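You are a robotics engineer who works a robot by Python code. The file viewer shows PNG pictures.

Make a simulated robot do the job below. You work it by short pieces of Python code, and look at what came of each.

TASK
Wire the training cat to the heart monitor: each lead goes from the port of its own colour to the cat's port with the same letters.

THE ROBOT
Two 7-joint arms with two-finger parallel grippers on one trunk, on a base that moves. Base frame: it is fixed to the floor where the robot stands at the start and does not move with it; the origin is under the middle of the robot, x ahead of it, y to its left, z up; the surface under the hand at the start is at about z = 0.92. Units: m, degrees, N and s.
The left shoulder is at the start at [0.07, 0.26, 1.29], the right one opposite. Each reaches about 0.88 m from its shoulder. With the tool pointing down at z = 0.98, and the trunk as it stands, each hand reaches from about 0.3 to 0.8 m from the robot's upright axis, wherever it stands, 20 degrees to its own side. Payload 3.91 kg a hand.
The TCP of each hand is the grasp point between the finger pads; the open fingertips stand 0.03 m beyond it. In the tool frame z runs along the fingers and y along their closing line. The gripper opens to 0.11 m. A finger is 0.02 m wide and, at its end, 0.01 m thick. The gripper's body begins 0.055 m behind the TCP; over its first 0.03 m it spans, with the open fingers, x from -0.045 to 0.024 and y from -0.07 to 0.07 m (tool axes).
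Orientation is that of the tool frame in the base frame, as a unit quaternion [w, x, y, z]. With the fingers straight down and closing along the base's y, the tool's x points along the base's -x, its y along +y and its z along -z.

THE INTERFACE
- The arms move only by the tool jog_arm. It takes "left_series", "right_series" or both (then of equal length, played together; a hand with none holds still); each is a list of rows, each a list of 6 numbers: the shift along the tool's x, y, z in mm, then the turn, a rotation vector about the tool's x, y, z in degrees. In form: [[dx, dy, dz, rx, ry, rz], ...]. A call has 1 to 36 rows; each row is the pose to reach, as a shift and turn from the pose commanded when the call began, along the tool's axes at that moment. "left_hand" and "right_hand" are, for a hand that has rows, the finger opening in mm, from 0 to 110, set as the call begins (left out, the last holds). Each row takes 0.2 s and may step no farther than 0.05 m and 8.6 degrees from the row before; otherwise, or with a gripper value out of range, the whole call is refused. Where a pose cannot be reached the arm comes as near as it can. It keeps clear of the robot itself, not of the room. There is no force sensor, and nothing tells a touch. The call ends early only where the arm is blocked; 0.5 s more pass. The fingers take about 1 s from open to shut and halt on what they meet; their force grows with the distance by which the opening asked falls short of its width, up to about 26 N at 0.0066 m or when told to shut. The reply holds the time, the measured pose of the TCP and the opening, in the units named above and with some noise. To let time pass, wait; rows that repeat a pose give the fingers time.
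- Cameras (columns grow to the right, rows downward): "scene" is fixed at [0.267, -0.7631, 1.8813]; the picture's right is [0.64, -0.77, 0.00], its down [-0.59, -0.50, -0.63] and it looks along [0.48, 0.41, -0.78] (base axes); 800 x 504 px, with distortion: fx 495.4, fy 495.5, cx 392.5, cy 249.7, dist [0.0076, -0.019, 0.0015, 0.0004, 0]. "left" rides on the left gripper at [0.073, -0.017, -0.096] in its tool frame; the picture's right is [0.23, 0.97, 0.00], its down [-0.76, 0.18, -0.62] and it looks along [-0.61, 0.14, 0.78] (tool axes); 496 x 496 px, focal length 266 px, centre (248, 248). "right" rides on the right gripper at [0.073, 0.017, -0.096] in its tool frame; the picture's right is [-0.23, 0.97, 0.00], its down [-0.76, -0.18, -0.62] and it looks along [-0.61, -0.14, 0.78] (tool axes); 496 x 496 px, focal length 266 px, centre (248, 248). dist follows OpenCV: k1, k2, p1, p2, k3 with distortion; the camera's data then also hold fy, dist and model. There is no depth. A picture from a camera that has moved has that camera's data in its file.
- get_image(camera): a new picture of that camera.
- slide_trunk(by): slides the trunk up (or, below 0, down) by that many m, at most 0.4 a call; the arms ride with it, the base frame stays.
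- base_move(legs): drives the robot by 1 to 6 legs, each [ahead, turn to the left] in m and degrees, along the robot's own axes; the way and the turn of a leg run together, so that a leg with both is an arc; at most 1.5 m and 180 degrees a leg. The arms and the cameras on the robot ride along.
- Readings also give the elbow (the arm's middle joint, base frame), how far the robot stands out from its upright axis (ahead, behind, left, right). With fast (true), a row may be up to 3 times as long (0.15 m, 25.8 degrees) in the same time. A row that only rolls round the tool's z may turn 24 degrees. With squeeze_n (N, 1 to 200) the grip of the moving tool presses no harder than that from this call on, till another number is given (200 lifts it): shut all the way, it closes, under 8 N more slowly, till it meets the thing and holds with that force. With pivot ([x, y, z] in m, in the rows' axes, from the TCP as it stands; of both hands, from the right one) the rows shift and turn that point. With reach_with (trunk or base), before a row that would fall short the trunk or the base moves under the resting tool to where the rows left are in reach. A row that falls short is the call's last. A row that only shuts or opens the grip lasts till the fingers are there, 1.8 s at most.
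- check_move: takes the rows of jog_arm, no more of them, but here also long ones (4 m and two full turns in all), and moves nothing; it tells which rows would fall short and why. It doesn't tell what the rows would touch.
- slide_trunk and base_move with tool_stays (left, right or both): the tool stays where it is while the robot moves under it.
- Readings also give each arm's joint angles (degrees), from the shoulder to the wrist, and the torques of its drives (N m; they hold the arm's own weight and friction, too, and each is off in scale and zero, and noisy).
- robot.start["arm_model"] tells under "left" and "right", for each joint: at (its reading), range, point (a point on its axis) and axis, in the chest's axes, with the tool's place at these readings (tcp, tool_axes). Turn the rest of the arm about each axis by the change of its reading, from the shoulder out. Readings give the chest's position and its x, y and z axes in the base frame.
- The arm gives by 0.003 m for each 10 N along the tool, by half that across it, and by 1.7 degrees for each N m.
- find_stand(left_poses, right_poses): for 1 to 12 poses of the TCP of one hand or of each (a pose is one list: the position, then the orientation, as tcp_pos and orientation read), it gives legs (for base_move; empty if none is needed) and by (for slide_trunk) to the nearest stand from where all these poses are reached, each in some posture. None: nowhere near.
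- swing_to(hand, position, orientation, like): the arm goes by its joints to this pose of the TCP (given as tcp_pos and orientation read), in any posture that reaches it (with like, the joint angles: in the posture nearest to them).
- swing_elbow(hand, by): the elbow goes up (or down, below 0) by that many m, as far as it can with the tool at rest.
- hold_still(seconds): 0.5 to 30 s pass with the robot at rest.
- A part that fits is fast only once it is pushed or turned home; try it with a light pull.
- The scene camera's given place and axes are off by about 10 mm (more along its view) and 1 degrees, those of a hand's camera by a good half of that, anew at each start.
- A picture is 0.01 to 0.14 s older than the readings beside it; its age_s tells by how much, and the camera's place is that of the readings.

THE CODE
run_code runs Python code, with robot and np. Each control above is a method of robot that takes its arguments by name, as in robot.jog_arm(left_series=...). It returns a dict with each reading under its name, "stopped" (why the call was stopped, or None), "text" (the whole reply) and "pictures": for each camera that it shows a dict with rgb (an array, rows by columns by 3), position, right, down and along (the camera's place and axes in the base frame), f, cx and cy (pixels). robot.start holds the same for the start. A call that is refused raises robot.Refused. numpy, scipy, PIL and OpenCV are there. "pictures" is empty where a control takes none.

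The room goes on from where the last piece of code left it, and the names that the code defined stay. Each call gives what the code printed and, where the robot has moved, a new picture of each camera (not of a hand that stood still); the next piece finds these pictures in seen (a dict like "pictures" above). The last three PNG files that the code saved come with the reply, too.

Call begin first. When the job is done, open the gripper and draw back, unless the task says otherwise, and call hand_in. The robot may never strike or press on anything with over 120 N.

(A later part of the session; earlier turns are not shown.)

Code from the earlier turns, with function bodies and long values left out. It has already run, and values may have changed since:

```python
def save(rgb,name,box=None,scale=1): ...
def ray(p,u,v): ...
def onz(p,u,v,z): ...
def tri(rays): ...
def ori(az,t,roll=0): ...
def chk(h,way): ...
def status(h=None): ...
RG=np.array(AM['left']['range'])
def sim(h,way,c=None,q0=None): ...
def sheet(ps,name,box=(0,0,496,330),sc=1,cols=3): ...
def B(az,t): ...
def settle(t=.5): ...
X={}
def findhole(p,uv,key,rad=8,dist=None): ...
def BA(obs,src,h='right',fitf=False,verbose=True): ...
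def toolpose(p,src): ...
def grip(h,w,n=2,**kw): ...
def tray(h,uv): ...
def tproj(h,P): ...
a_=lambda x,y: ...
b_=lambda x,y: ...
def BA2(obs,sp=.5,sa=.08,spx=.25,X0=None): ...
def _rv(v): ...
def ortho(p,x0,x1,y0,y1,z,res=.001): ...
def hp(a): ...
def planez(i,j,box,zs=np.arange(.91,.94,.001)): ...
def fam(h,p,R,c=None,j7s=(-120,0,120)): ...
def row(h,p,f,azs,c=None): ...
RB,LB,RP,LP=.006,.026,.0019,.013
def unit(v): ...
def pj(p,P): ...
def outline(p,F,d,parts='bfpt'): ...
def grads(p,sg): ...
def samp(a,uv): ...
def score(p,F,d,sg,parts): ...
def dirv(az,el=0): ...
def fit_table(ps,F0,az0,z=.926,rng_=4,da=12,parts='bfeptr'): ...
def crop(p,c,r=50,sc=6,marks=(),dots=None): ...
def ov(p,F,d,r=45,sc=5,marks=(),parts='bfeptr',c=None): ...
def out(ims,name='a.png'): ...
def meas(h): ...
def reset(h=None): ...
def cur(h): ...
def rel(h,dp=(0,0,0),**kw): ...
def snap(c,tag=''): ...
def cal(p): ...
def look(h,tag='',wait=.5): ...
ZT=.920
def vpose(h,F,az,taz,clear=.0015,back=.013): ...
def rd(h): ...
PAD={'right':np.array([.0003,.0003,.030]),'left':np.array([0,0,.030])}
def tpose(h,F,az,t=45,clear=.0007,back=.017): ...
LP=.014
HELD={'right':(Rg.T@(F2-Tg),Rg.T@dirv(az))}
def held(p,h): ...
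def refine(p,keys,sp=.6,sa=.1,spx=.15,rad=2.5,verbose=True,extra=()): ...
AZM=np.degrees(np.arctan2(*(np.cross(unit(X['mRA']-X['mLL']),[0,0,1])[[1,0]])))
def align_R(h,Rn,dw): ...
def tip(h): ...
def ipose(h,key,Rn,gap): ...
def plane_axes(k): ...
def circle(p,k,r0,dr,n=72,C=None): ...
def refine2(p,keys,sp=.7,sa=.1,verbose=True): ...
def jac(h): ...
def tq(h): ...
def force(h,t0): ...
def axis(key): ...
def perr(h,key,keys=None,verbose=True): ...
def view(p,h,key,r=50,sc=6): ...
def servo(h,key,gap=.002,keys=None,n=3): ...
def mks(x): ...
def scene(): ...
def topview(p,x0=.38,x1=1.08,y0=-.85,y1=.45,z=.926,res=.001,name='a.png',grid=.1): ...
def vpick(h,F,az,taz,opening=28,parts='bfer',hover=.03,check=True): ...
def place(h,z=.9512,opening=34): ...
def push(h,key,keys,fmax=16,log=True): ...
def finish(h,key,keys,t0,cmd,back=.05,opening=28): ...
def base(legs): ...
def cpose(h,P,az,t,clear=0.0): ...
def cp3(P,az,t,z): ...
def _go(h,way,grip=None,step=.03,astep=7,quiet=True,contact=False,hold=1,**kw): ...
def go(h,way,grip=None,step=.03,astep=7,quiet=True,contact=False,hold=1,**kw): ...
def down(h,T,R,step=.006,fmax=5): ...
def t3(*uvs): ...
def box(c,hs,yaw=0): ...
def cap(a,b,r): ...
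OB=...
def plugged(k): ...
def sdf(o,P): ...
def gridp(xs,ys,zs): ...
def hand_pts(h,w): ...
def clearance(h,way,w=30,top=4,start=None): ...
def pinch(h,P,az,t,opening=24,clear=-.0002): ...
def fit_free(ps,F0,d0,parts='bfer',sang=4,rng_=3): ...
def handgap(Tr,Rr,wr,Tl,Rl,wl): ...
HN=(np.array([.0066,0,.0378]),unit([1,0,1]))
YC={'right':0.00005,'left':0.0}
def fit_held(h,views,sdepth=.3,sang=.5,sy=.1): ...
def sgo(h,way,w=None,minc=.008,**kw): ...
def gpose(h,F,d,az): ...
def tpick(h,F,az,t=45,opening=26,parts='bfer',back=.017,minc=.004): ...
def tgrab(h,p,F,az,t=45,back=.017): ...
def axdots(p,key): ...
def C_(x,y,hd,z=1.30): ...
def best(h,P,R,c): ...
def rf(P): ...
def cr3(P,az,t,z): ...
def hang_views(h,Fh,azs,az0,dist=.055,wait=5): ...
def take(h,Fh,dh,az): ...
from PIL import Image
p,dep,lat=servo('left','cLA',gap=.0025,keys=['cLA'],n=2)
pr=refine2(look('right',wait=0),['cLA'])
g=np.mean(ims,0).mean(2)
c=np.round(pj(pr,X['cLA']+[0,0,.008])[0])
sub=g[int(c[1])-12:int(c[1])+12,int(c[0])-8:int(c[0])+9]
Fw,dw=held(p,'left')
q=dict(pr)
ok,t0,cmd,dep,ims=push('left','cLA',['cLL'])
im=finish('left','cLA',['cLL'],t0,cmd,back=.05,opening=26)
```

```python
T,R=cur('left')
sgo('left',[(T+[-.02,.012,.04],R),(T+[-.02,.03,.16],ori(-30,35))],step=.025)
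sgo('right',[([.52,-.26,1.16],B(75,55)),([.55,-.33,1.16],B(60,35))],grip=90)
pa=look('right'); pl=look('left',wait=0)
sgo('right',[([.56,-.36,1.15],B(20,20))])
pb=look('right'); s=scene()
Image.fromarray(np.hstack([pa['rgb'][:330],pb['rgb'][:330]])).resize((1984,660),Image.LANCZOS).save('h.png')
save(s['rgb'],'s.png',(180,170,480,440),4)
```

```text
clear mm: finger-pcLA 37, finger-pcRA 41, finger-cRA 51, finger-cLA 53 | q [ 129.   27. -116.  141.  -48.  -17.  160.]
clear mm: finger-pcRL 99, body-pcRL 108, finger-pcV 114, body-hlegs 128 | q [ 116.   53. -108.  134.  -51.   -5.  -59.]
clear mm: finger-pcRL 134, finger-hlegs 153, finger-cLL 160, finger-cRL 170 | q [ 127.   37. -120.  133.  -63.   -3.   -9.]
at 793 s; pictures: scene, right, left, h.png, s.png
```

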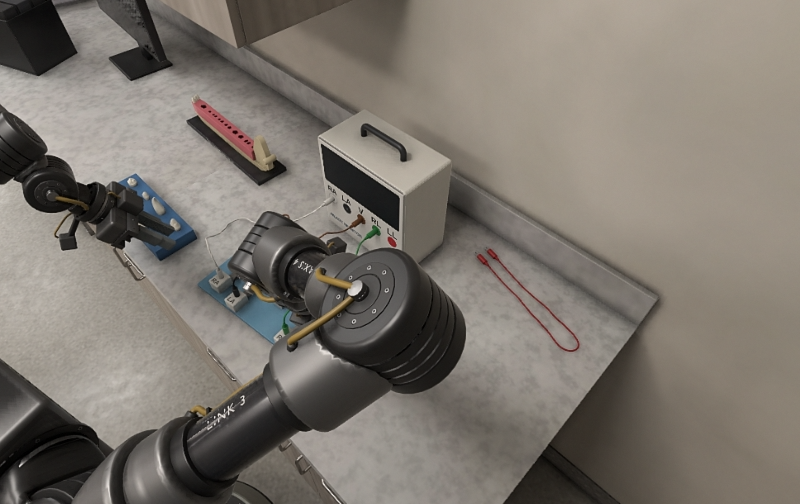

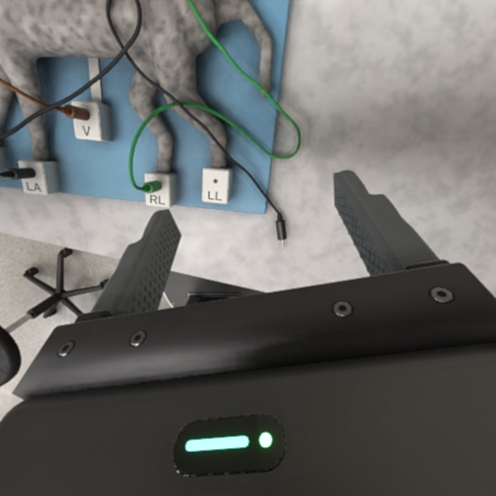

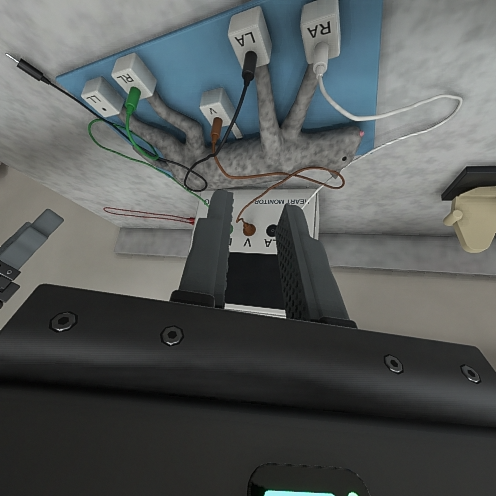

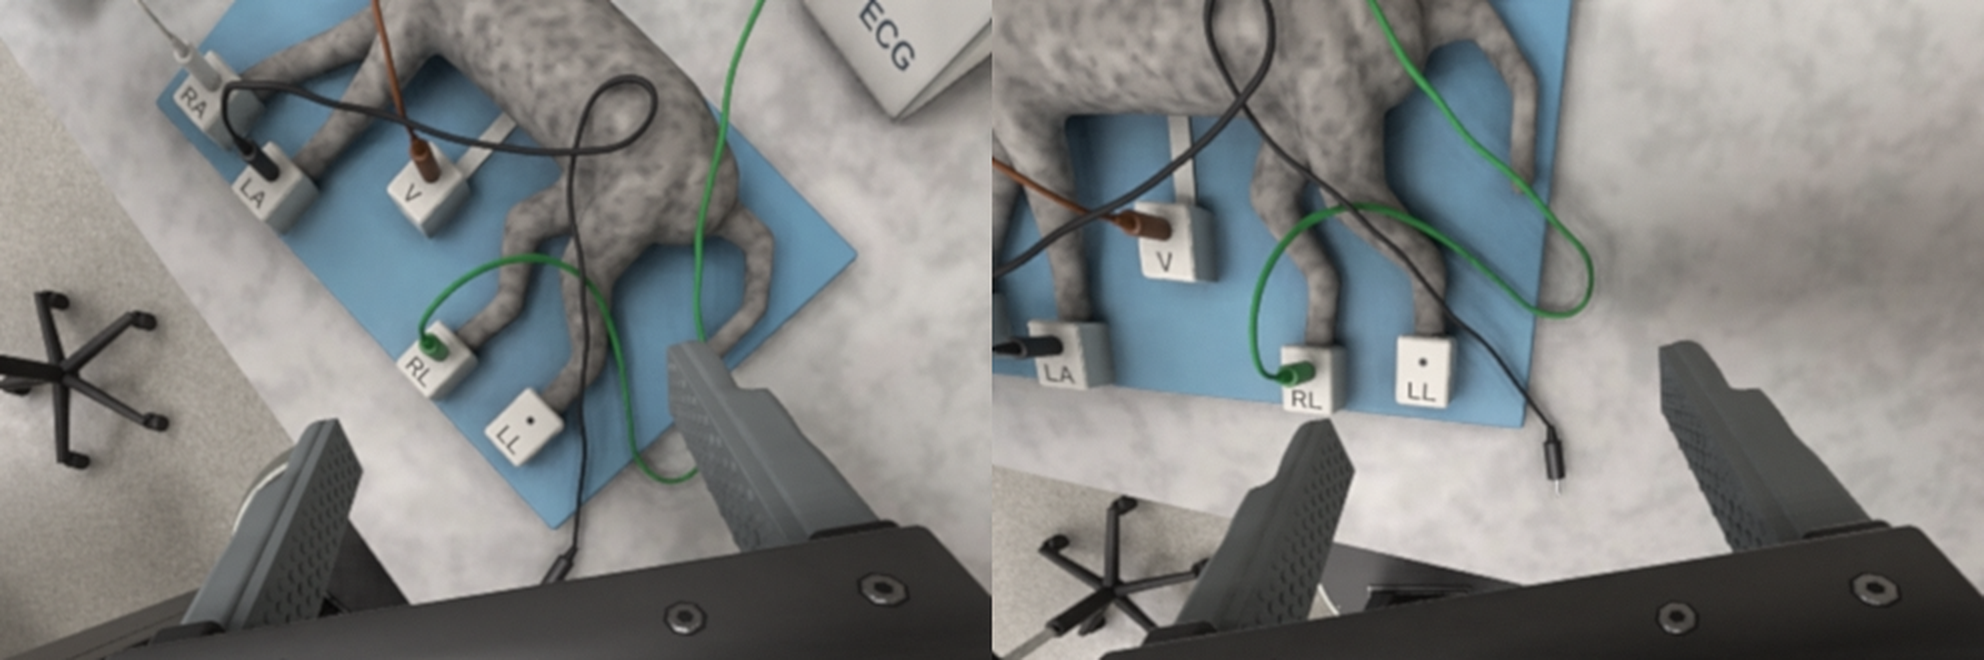

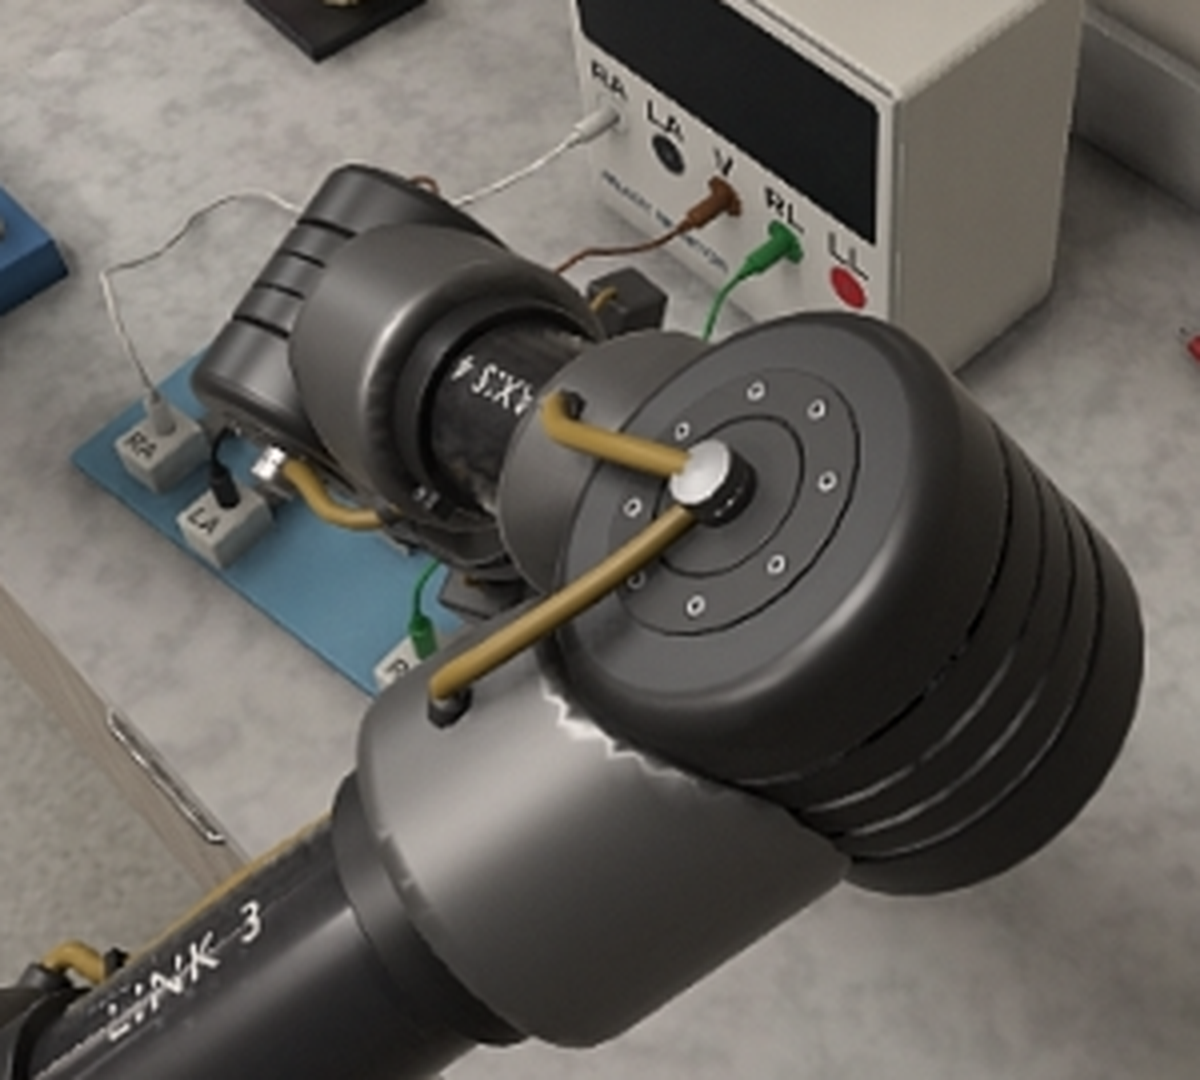

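```python
ga=dict(pa);ga['rgb']=np.dstack([pa['rgb'].mean(2)]*3).astype(np.uint8)
gb=dict(pb);gb['rgb']=np.dstack([pb['rgb'].mean(2)]*3).astype(np.uint8)
Image.fromarray(np.vstack([np.hstack([crop(pa,np.array([291,137]),20,10),crop(pb,np.array([179,103]),20,10),crop(pl,np.array([150,150]),40,5)]),np.hstack([crop(ga,np.array([291,137]),20,10),crop(gb,np.array([179,103]),20,10),crop(pl,np.array([130,130]),40,5)])])).save('a.png')
print(tri([ray(pa,291,137),ray(pb,179,103)]))
print(tri([ray(pa,287.5,76),ray(pb,124.5,50)]))
print(onz(pb,281,239,.926),onz(pb,280,214,.926))
```

```text
(array([ 0.6343, -0.2664,  0.9843]), [0.000563758606612132, 0.0005637586066120488])
(array([ 0.6687, -0.2196,  0.997 ]), [0.00023155104981178472, 0.00023155104981161353])
[ 0.4936 -0.3953  0.926 ] [ 0.5273 -0.3881  0.926 ]
at 793 s; pictures: a.png
```

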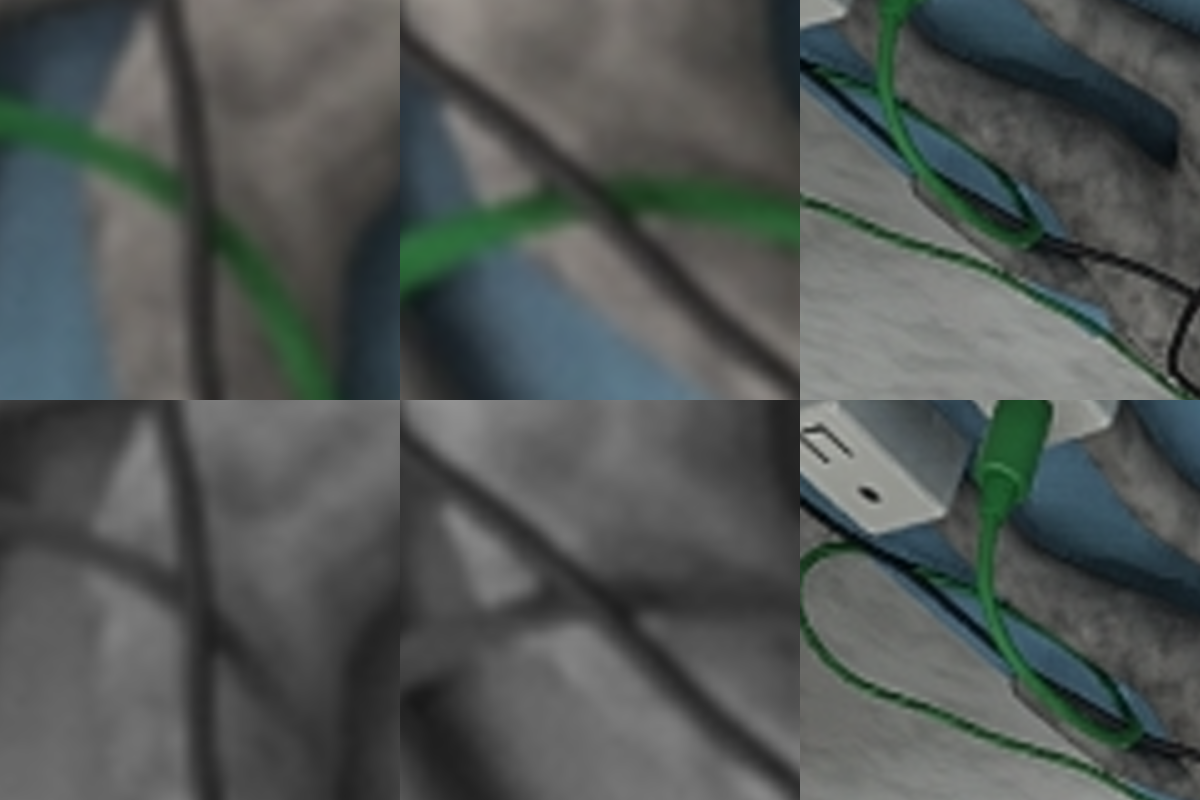

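```python
print(robot.start['arm_model']['right'] if False else '')
print([j['range'] for j in robot.start['arm_model']['right']['joints']] if 'joints' in robot.start['arm_model']['right'] else robot.start['arm_model']['right'].keys())
print(OB.keys())
for P in ([.505,-.393,.926],[.56,-.45,.926],[.62,-.48,.926]):
    print(P,'tilt45'); row('right',P,lambda az:B(az,45),[-168,-140,-110,-90,-70,-50,-30,0])
    print(P,'vert'); row('right',P,lambda az:B(az,0),[-168,-120,-90,-60,-30,12,60,120])
print('mLA'); row('right',X['mLA'],lambda az:B(az,45),[AZM])
```

```text
dict_keys(['at', 'range', 'point', 'axis', 'slides', 'tcp', 'tool_axes'])
dict_keys(['monitor', 'handle', 'head', 'ear', 'body', 'flegs', 'hlegs', 'tail', 'mat', 'jawbase', 'jaw', 'jawup', 'tray', 'wall', 'upper', 'counter', 'cRA', 'cLA', 'cV', 'cRL', 'cLL', 'pmRL', 'pcRL', 'uphandle', 'pcV', 'pmV', 'pmRA', 'pcRA', 'pcLA'])
[0.505, -0.393, 0.926] tilt45
   az -168 (array([  92.,   15., -137.,   77.,  -73.,   50.,  137.]), 10, array([ 0.5 , -0.54,  1.3 ]))
   az -140 (array([  93.,    5., -142.,   81.,  -77.,   41.,  121.]), 5, array([ 0.5 , -0.47,  1.31]))
   az -110 (array([  95.,   -2., -142.,   92.,  -79.,   25.,  112.]), 5, array([ 0.5 , -0.43,  1.32]))
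   az -90 (array([  96.,   -6., -142.,  102.,  -79.,   13.,  109.]), 5, array([ 0.5 , -0.41,  1.32]))
   az -70 (array([  95.,   -9., -143.,  113.,  -81.,   -1.,  108.]), 3, array([ 0.5 , -0.39,  1.32]))
   az -50 None
   az -30 None
   az 0 (array([  51.,   52., -100.,  139.,  -11.,  -94.,  -67.]), 5, array([ 0.32, -0.74,  1.14]))
[0.505, -0.393, 0.926] vert
   az -168 (array([  94.,   38., -119.,  123.,  -66.,  -11.,  169.]), 3, array([ 0.44, -0.67,  1.31]))
   az -120 (array([  96.,   37., -122.,  123.,  -63.,  -11.,  121.]), 21, array([ 0.44, -0.67,  1.32]))
   az -90 (array([  96.,   37., -122.,  123.,  -63.,  -11.,   91.]), 21, array([ 0.44, -0.67,  1.32]))
   az -60 (array([  96.,   37., -122.,  123.,  -63.,  -11.,   61.]), 21, array([ 0.44, -0.67,  1.32]))
   az -30 (array([  96.,   37., -122.,  123.,  -63.,  -11.,   31.]), 21, array([ 0.44, -0.67,  1.32]))
   az 12 (array([  96.,   37., -122.,  123.,  -63.,  -11.,  -11.]), 21, array([ 0.44, -0.67,  1.32]))
   az 60 (array([  96.,   37., -122.,  123.,  -63.,  -11.,  -59.]), 21, array([ 0.44, -0.67,  1.32]))
   az 120 (array([  96.,   37., -122.,  123.,  -63.,  -11., -119.]), 21, array([ 0.44, -0.67,  1.32]))
[0.56, -0.45, 0.926] tilt45
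   az -168 None
   az -140 None
   az -110 (array([  94.,    4., -144.,   83.,  -82.,   21.,   98.]), 2, array([ 0.5 , -0.47,  1.31]))
   az -90 (array([  95.,    3., -143.,   96.,  -81.,    7.,   96.]), 3, array([ 0.5 , -0.47,  1.32]))
   az -70 (array([  96.,    3., -144.,  108.,  -82.,   -8.,   95.]), 2, array([ 0.5 , -0.46,  1.32]))
   az -50 None
   az -30 (array([  32.,   48.,  -69.,  129.,    7., -108.,  -83.]), 7, array([ 0.28, -0.72,  1.08]))
   az 0 None
[0.56, -0.45, 0.926] vert
   az -168 (array([  94.,   46., -118.,  112.,  -65.,   -6.,  151.]), 19, array([ 0.41, -0.71,  1.32]))
   az -120 (array([  96.,   45., -120.,  112.,  -64.,   -6.,  104.]), 20, array([ 0.41, -0.71,  1.32]))
   az -90 (array([  96.,   45., -120.,  112.,  -64.,   -6.,   74.]), 20, array([ 0.41, -0.71,  1.32]))
   az -60 (array([  96.,   45., -121.,  112.,  -64.,   -6.,   44.]), 20, array([ 0.41, -0.71,  1.32]))
   az -30 (array([  96.,   45., -121.,  112.,  -64.,   -6.,   14.]), 20, array([ 0.41, -0.71,  1.32]))
   az 12 (array([  96.,   45., -121.,  112.,  -64.,   -6.,  -28.]), 20, array([ 0.41, -0.71,  1.32]))
   az 60 (array([  96.,   45., -121.,  112.,  -64.,   -6.,  -76.]), 20, array([ 0.41, -0.71,  1.32]))
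   az 120 (array([  96.,   45., -121.,  112.,  -63.,   -6., -136.]), 21, array([ 0.41, -0.71,  1.32]))
[0.62, -0.48, 0.926] tilt45
   az -168 None
   az -140 None
   az -110 None
   az -90 (array([  93.,    7., -143.,   82.,  -83.,    5.,   81.]), 1, array([ 0.5 , -0.49,  1.31]))
   az -70 (array([  95.,   10., -143.,   97.,  -82.,  -12.,   79.]), 2, array([ 0.5 , -0.51,  1.32]))
   az -50 (array([  95.,   13., -143.,  109.,  -82.,  -30.,   73.]), 2, array([ 0.5 , -0.53,  1.32]))
   az -30 (array([  94.,   21., -142.,  118.,  -81.,  -49.,   60.]), 3, array([ 0.49, -0.58,  1.31]))
   az 0 (array([ 60.,  64., -94., 124., -30., -63., -56.]), 20, array([ 0.29, -0.79,  1.21]))
[0.62, -0.48, 0.926] vert
   az -168 (array([  94.,   45., -118.,   97.,  -65.,    0.,  138.]), 19, array([ 0.41, -0.71,  1.31]))
   az -120 (array([  95.,   45., -120.,   97.,  -64.,    0.,   91.]), 20, array([ 0.41, -0.71,  1.32]))
   az -90 (array([  95.,   45., -120.,   97.,  -64.,    0.,   61.]), 20, array([ 0.41, -0.71,  1.32]))
   az -60 (array([  95.,   45., -120.,   97.,  -64.,    0.,   31.]), 20, array([ 0.41, -0.71,  1.32]))
   az -30 (array([  95.,   45., -120.,   97.,  -64.,    0.,    1.]), 20, array([ 0.41, -0.71,  1.32]))
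   az 12 (array([  95.,   45., -120.,   97.,  -64.,    0.,  -41.]), 20, array([ 0.41, -0.71,  1.32]))
   az 60 (array([  95.,   45., -120.,   97.,  -64.,    1.,  -89.]), 20, array([ 0.41, -0.71,  1.32]))
   az 120 (array([  97.,   44., -123.,   98.,  -62.,    1., -149.]), 22, array([ 0.41, -0.71,  1.32]))
mLA
   az -4.237769727698531 (array([ 75.,  -3., -69.,  44., -50., -58., -63.]), 20, array([ 0.49, -0.42,  1.22]))
at 793 s; pictures: none, as the robot has not moved
```

```python
F1,az1,sc_=fit_table([pb],[.4936,-.3953],-168,rng_=4,da=12,parts='bfer');print(F1,az1,sc_)
out([ov(pb,F1,dirv(az1),r=35,sc=8)])
T,R=tpose('right',F1,az1)
wy=[([.56,-.42,1.12],B(-30,5)),([.55,-.42,1.10],B(-90,0)),([.54,-.41,1.08],B(-135,15)),(T+[0,0,.09],B(az1,38)),(T+[0,0,.06],R)]
print(sim('right',wy)); clearance('right',wy+[(T,R)],26); print(chk('right',wy+[(T,R)]))
print(RG)
```

```text
[ 0.4948 -0.396   0.926 ] -164.3506538659166 7.651914025605203
(array([ 102.,   14., -140.,   84.,  -75.,   54.,  136.]), 7, np.float64(0.0))
clear mm: body-hlegs -4, body-cLL -1, finger-mat 10, finger-cLL 26 | q [  94.   12. -140.   76.  -74.   51.  134.]
right hand would fall short: row 4, 5, 6 (row 4: joint 3, 7 at its end (1 is at the shoulder); short by 0.005 m and 35.0 degrees; another posture of the arm reaches the last pose; with reach_with the robot looks for a place from which the rows are in reach)
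[[ -66.  170.]
 [ -23.  147.]
 [-147.  147.]
 [   2.  144.]
 [ -84.   84.]
 [-115.  115.]
 [-172.  172.]]
at 793 s; pictures: scene, a.png
```

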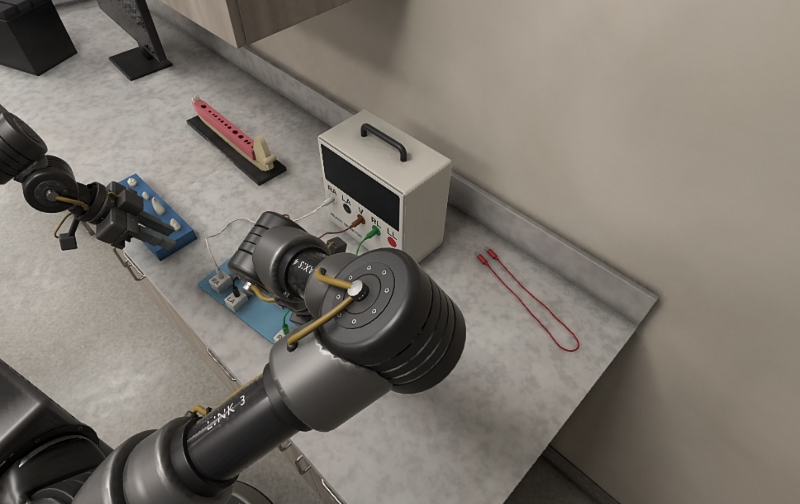

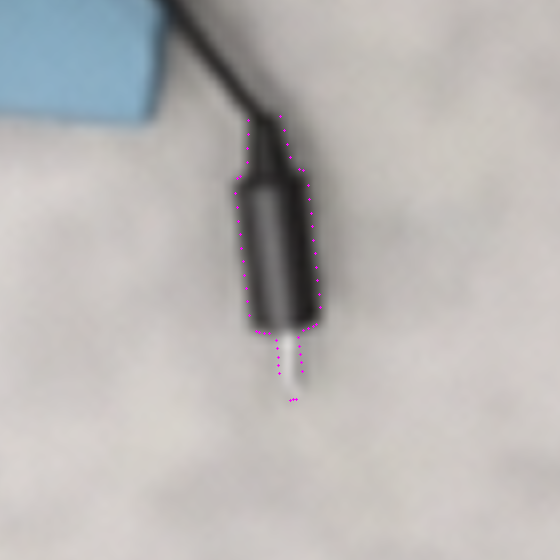

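```python
for t in (0,15,25):
    T,R=tpose('right',F1,az1,t=t) if t else vpose('right',F1,az1,az1)
    wy=[([.56,-.42,1.12],B(-30,5)),([.54,-.42,1.08],B(-90,0)),([.52,-.41,1.05],B(-135,0)),(T+[0,0,.06],R),(T,R)]
    print(t,sim('right',wy)); clearance('right',wy,26); print(chk('right',wy))
T,R=vpose('right',F1,az1,az1+180)
wy=[([.54,-.41,1.08],B(az1+180,5)),(T+[0,0,.06],R),(T,R)]
print(sim('right',wy)); clearance('right',wy,26); print(chk('right',wy))
print(PAD,ZT,RB,LP,HN,YC)
status()
```

```text
0 (array([  96.,   37., -121.,  123.,  -64.,  -10.,  165.]), 2, np.float64(0.0))
clear mm: finger-mat 10, finger-cLL 45, body-cLL 48, body-hlegs 55 | q [  96.   37. -122.  123.  -63.  -10.  165.]
right hand would fall short: row 4, 5 (row 4: joint 3, 7 at its end (1 is at the shoulder); short by 0.003 m and 18.0 degrees; another posture of the arm reaches the last pose; with reach_with the robot looks for a place from which the rows are in reach)
15 (array([  97.,   32., -123.,  111.,  -66.,    9.,  159.]), 10, np.float64(0.0))
clear mm: finger-mat 15, body-hlegs 35, body-cLL 35, finger-cLL 40 | q [  97.   32. -123.  111.  -65.    9.  159.]
right hand would fall short: row 4, 5 (row 4: joint 3, 7 at its end (1 is at the shoulder); short by 0.003 m and 25.0 degrees; another posture of the arm reaches the last pose; with reach_with the robot looks for a place from which the rows are in reach)
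25 (array([  97.,   27., -126.,  101.,  -67.,   22.,  153.]), 12, np.float64(0.0))
clear mm: finger-mat 13, body-hlegs 19, body-cLL 24, finger-cLL 35 | q [  97.   27. -126.  101.  -67.   23.  153.]
right hand would fall short: row 4, 5 (row 4: joint 3, 7 at its end (1 is at the shoulder); short by 0.004 m and 29.0 degrees; another posture of the arm reaches the last pose; with reach_with the robot looks for a place from which the rows are in reach)
(array([  97.,   37., -123.,  123.,  -62.,  -10.,  -14.]), 12, np.float64(0.0))
clear mm: finger-mat 11, finger-cLL 45, body-cLL 52, body-hlegs 72 | q [  97.   37. -124.  123.  -62.  -10.  -14.]
every row is in reach
{'right': array([0.0003, 0.0003, 0.03  ]), 'left': array([0.  , 0.  , 0.03])} 0.92 0.006 0.014 (array([0.0066, 0.    , 0.0378]), array([0.7071, 0.    , 0.7071])) {'right': 5e-05, 'left': 0.0}
left [ 0.4686 -0.0207  1.1865] z [ 0.499 -0.288 -0.817] x [-0.708  0.409 -0.576] w 0.0264 q [121.2, 30.4, -104.1, 141.6, -59.3, -15.2, 161.8] el [0.3466, 0.2752, 1.4816]
right [ 0.5599 -0.359   1.1519] z [ 0.323  0.117 -0.939] x [0.882 0.323 0.344] w 0.0904 q [129.7, 35.6, -125.4, 132.5, -58.4, -3.2, -9.1] el [0.4536, -0.6023, 1.4983]
at 793 s; pictures: scene
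```

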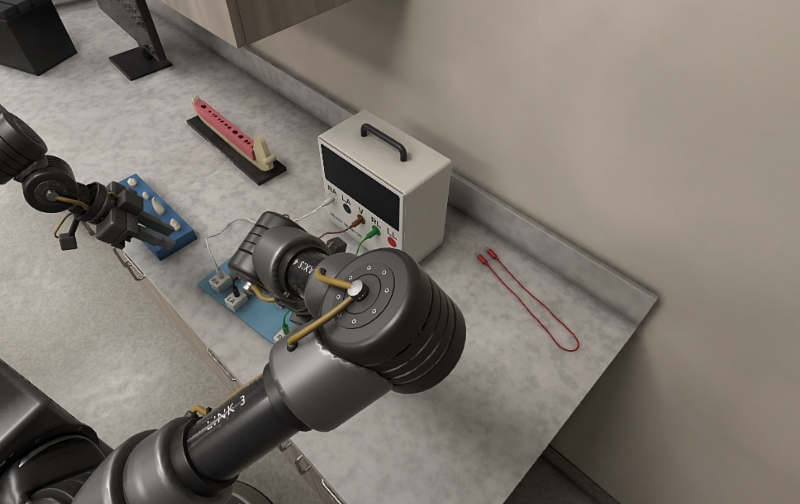

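```python
sgo('right',[([.56,-.42,1.12],B(-30,5)),([.53,-.42,1.06],B(-100,0))],grip=28)
T,R=vpose('right',F1,az1,az1)
wy=[([.515,-.40,1.03],B(-135,0)),(T+[0,0,.06],R),(T,R)]
print(sim('right',wy)); print(chk('right',wy)); status('right')
```

```text
clear mm: finger-mat 115, finger-cLL 116, finger-hlegs 124, finger-tail 135 | q [ 115.   42. -124.  126.  -66.    6.   99.]
(array([  96.,   37., -121.,  123.,  -64.,  -10.,  165.]), 2, np.float64(0.0))
every row is in reach
right [ 0.53   -0.4204  1.0595] z [-0.002 -0.001 -1.   ] x [-0.173 -0.985  0.002] w 0.0286 q [115.4, 41.5, -124.6, 125.7, -65.5, 5.7, 99.1] el [0.4778, -0.6313, 1.4201]
at 798 s; pictures: scene, right
```

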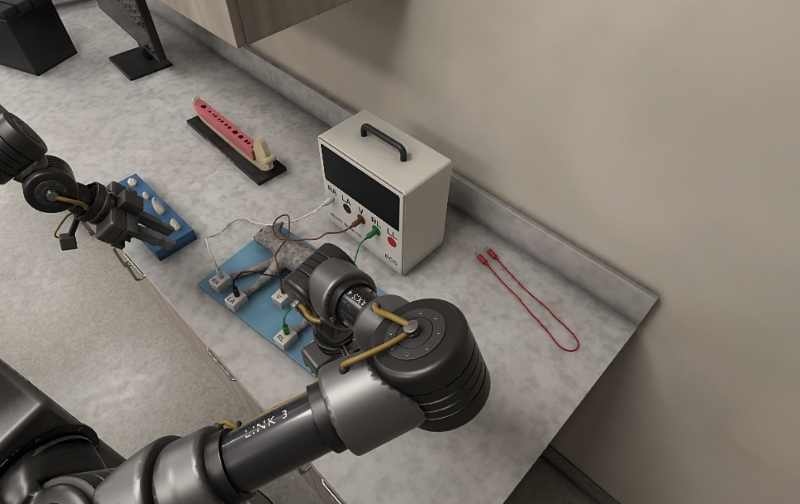

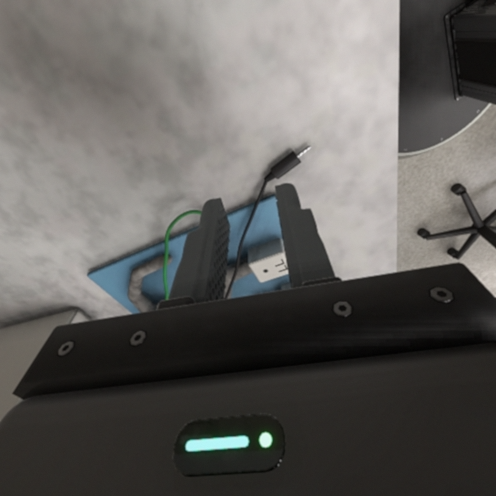

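```python
sgo('right',[([.515,-.40,1.02],B(-130,0)),(T+[0,0,.03],B(az1+4,0))],grip=28,step=.02)
p=look('right');F1,az1,sc_=fit_table([p],F1,az1,rng_=4,da=12,parts='bfer');print(F1,az1,sc_)
out([ov(p,F1,dirv(az1),r=50,sc=6)]);status('right')
```

```text
clear mm: finger-mat 30, finger-cLL 48, body-cLL 78, body-hlegs 81 | q [ 101.   37. -122.  125.  -64.   -7.  164.]
[ 0.4946 -0.3949  0.926 ] -163.76433659996198 6.138028220271247
right [ 0.5074 -0.3938  0.9811] z [-0.002 -0.002 -1.   ] x [-0.942 -0.335  0.002] w 0.0286 q [101.2, 37.4, -122.0, 125.3, -64.4, -6.6, 164.0] el [0.5072, -0.6029, 1.3545]
at 801 s; pictures: scene, right, a.png
```

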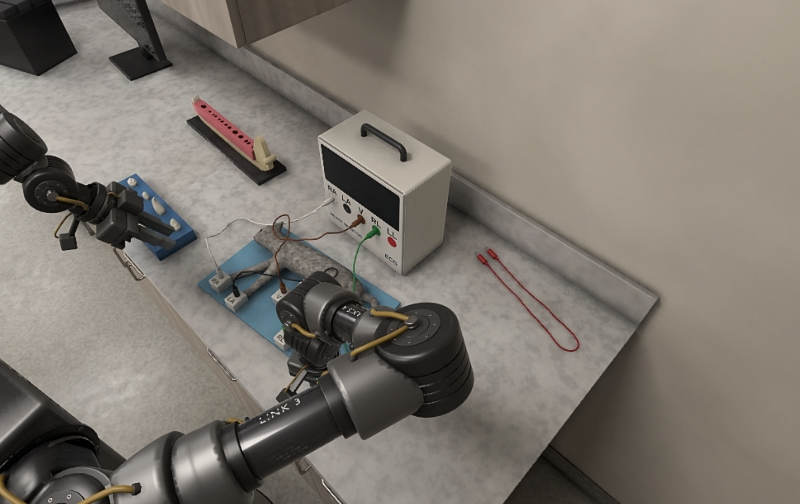

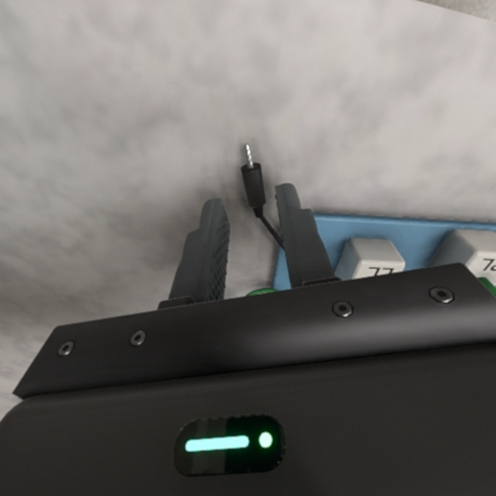

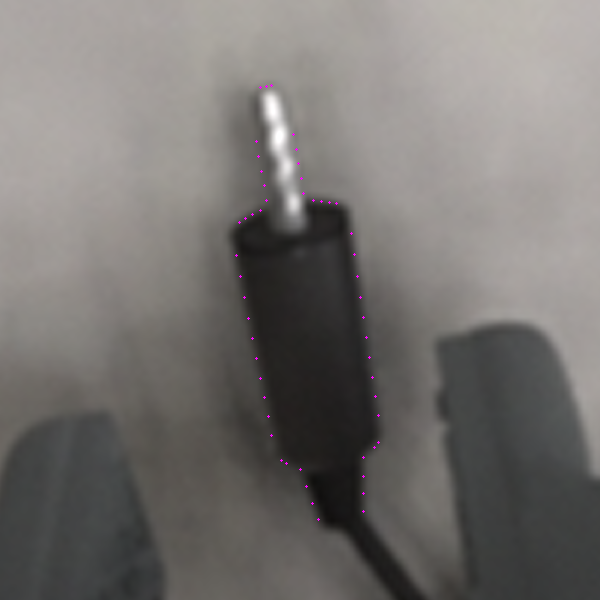

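```python
T,R=vpose('right',F1,az1,az1,clear=.001)
go('right',(T+[0,0,.012],R),step=.01)
print(down('right',T,R,step=.004))
w=grip('right',0,6);print('w',w)
assert w>.008
rel('right',(0,0,.04),step=.012)
wy=[([.53,-.43,1.01],B(-120,0)),([.57,-.46,1.01],B(-60,0)),([.61,-.48,1.0],B(-5,0))]
sgo('right',wy,step=.015,astep=6)
p=look('right');s=scene()
save(s['rgb'],'s.png',(200,200,500,470),3.5)
```

```text
True
w 0.0114
clear mm: finger-mat 41, finger-cLL 59, body-pcRL 90, body-cLL 90 | q [ 105.   46. -125.  103.  -65.    5.  -20.]
at 813 s; pictures: scene, right, s.png
```

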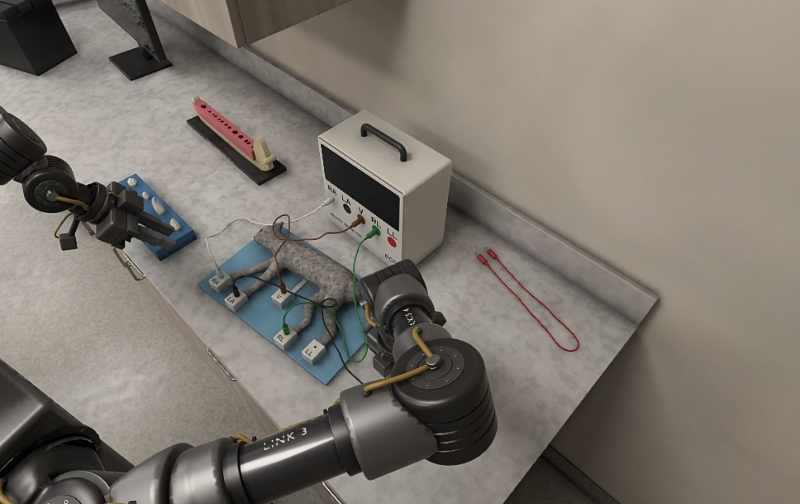

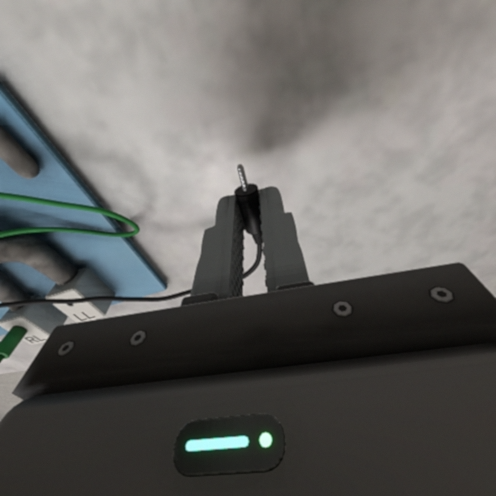

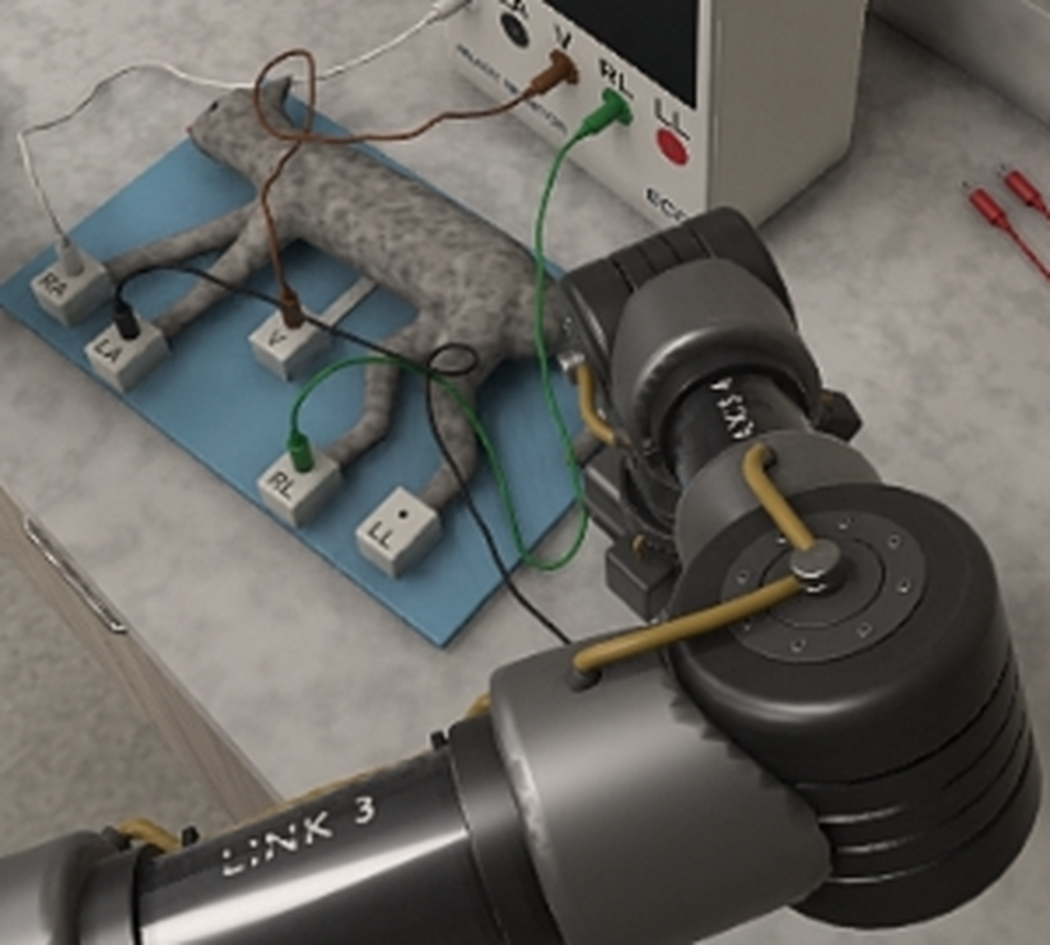

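```python
def cage_way(h,F,az,ts=(10,20,30,38,45),clear=.0015,b0=.0227,b1=.017):
    return [tpose(h,F,az,t=t,clear=clear,back=b0+(b1-b0)*t/45) for t in ts]
for Fp,az in (([.63,-.465,.926],0),([.63,-.465,.926],10),([.65,-.47,.926],0)):
    Fp=np.array(Fp);T,R=vpose('right',Fp,az,az,clear=.001)
    wy=[(T+[0,0,.02],R),(T,R)]+cage_way('right',Fp,az)
    print(Fp,az,sim('right',wy));clearance('right',wy,18);print(chk('right',wy))
```

```text
[ 0.63  -0.465  0.926] 0 (array([  78.,   58., -113.,  126.,  -37.,  -65.,  -38.]), 18, np.float64(0.0))
clear mm: body-counter 36, body-mat 38, wrist-counter 67, finger-mat 70 | q [  79.   58. -114.  126.  -37.  -65.  -38.]
every row is in reach
[ 0.63  -0.465  0.926] 10 (array([  72.,   66., -109.,  125.,  -16.,  -55.,  -69.]), 19, np.float64(0.0))
clear mm: body-counter 36, body-mat 51, wrist-counter 67, finger-mat 73 | q [  72.   66. -110.  125.  -16.  -55.  -69.]
every row is in reach
[ 0.65  -0.47   0.926] 0 (array([  79.,   59., -112.,  123.,  -34.,  -62.,  -42.]), 20, np.float64(0.0))
clear mm: body-counter 36, body-mat 41, wrist-counter 67, finger-mat 75 | q [  79.   59. -113.  123.  -34.  -62.  -42.]
every row is in reach
at 813 s; pictures: scene
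```

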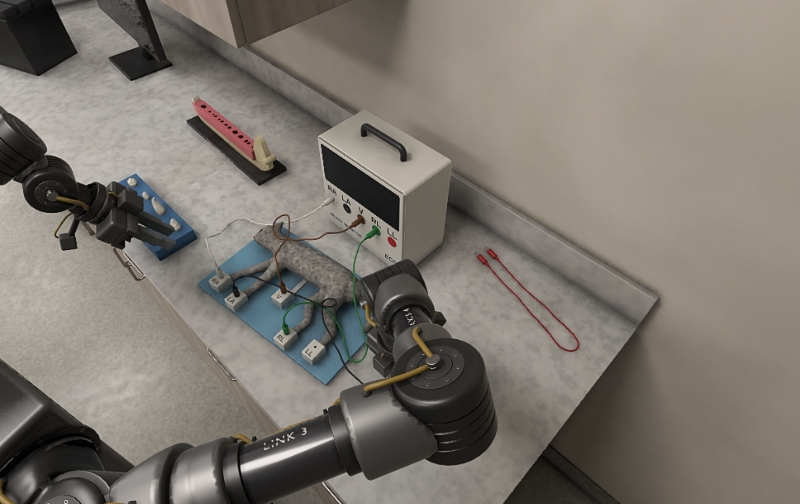

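```python
Fp=np.array([.625,-.46,.926]);az=-3
T,R=vpose('right',Fp,az,az,clear=.0012)
sgo('right',[(T+[0,0,.012],R)],step=.012)
print(down('right',T,R,step=.004))
settle(1.0);print(grip('right',17,4))
p=look('right',wait=1);F1,az1,sc_=fit_table([p],Fp,az,rng_=4,da=12,parts='fpt');print(F1,az1,sc_)
out([ov(p,F1,dirv(az1),r=50,sc=6)])
```

```text
clear mm: finger-mat 72, body-tail 87, body-cLL 89, body-mat 95 | q [  99.   43. -123.  101.  -63.    2.  -21.]
True
0.0169
[ 0.6256 -0.4627  0.926 ] -15.103844716151023 4.877601703551496
at 820 s; pictures: scene, right, a.png
```

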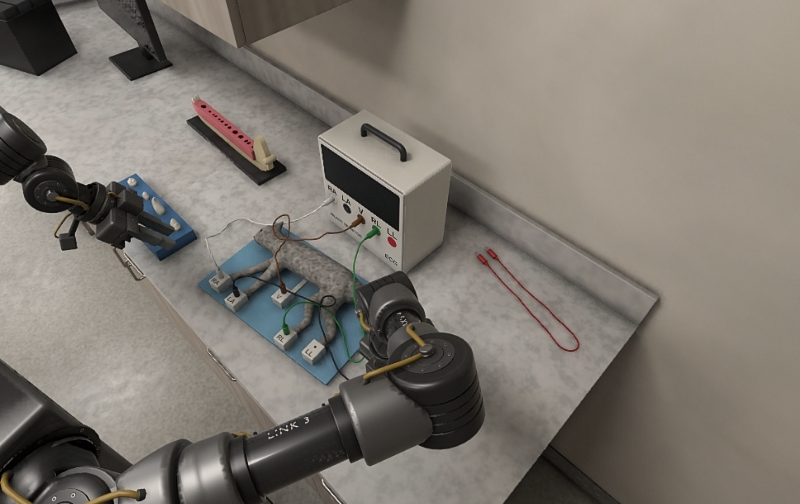

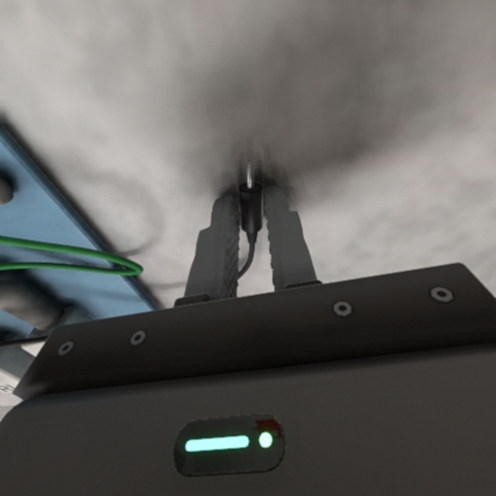

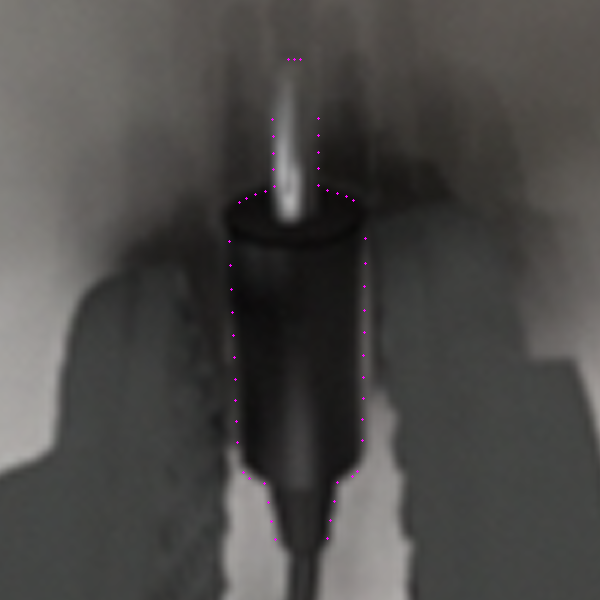

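```python
print(grip('right',13.5,4))
p=look('right');F1,az1,sc_=fit_table([p],Fp,az-4,rng_=4,da=12,parts='fpt');print(F1,az1,sc_)
ims=[ov(p,F1,dirv(az1),r=40,sc=4)]
Fc=Fp+dirv(az)*((F1-Fp)@dirv(az))
for (T,R) in cage_way('right',Fc,az,ts=(6,12,20,28,36,45),clear=.0018):
    t0=tq('right');go('right',(T,R),step=.01,astep=2,contact=True)
    p=look('right',wait=0);tipw=p['T']+p['R']@(PAD['right']+[-.0097,0,0])
    F1,az1,sc_=fit_table([p],F1,az1,rng_=2.7,da=6,parts='fpt');print(F1,round(az1,1),round(sc_,1),'corner z',round(tipw[2],4),'f',force('right',t0).round(1))
    ims.append(ov(p,F1,dirv(az1),r=40,sc=4))
out(ims[::2])
```

```text
0.0128
[ 0.6275 -0.4601  0.926 ] -4.349642636749641 4.851241132351935
[ 0.629  -0.4571  0.926 ] -7.0 4.4 corner z 0.9218 f [-0.4 -0.3  1.1]
[ 0.6303 -0.4609  0.926 ] -8.7 4.1 corner z 0.9217 f [ 0.3  0.7 -2.1]
[ 0.6316 -0.4617  0.926 ] -7.1 3.9 corner z 0.9223 f [ 0.6  0.4 -1.3]
[ 0.6322 -0.462   0.926 ] -8.5 4.2 corner z 0.9219 f [-0.4 -0.3 -0.3]
[ 0.6314 -0.463   0.926 ] -15.8 4.1 corner z 0.9222 f [-1.5 -0.5  1.4]
[ 0.6318 -0.4625  0.926 ] -9.5 4.8 corner z 0.9216 f [-1.7 -0.6  1.5]
at 831 s; pictures: scene, right, a.png
```

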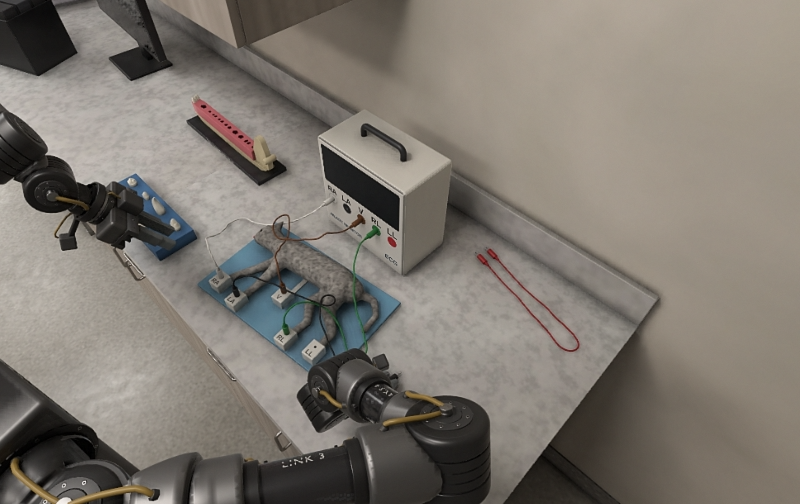

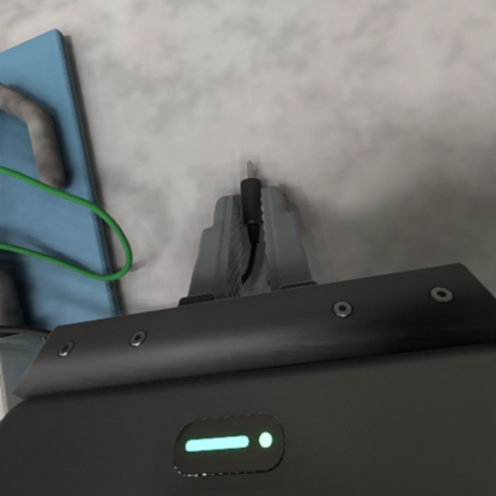

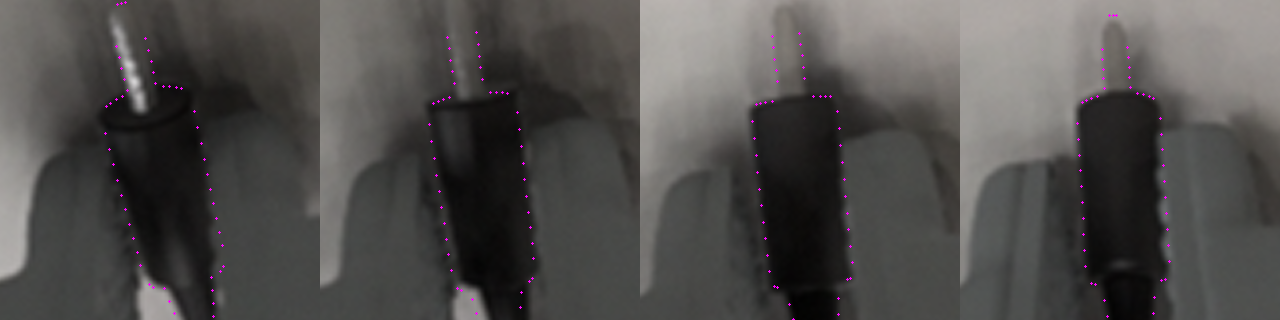

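```python
print(grip('right',16.5,4))
for i in range(2):
    p=look('right');F1,az1,sc_=fit_table([p],F1,az1,rng_=2.7,da=12,parts='bfpt');print(F1,az1,sc_)
    Fm=F1-dirv(az1)*.017+dirv(az)*.017
    T,R=tpose('right',Fm,az,clear=.0008,back=.017)
    print((T-cur('right')[0])*1000); down('right',T,R,step=.003)
p2=look('right');F1,az1,sc_=fit_table([p2],F1,az1,rng_=2.7,da=12,parts='bfpt');print(F1,az1,sc_)
Fm=F1-dirv(az1)*.017+dirv(az)*.017
HELD['right']=(p2['R'].T@(Fm+[0,0,.0004]-p2['T']),p2['R'].T@dirv(az));print(HELD)
ims=[ov(p2,F1,dirv(az1),r=40,sc=6)]
w=grip('right',0,6);print(w)
rel('right',(0,0,.03),step=.012);p3=look('right');HELD['right']=fit_held('right',[(p3,p3,'hfpt')],sdepth=.1,sang=.1);ims.append(ov(p3,*held(p3,'right'),r=40,sc=6,parts='hfpt'))
print(HELD);out(ims)
```

```text
0.0171
[ 0.6299 -0.4684  0.926 ] -29.14029231930991 5.006297881300808
[ 4.5911 -0.86   -1.    ]
[ 0.6329 -0.4679  0.926 ] -29.159460730643666 4.016378187791044
[2.9719 0.4685 0.    ]
[ 0.6354 -0.4674  0.926 ] -28.809863046368925 3.9714273318416358
{'right': (array([ 0.0082, -0.0003,  0.0398]), array([ 0.7084, -0.0027,  0.7058]))}
0.0118
held fit [-0.23  0.19  0.03 -0.  ]
{'right': (array([0.008 , 0.0002, 0.0397]), array([ 0.7084, -0.    ,  0.7058]))}
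at 838 s; pictures: scene, right, a.png
```

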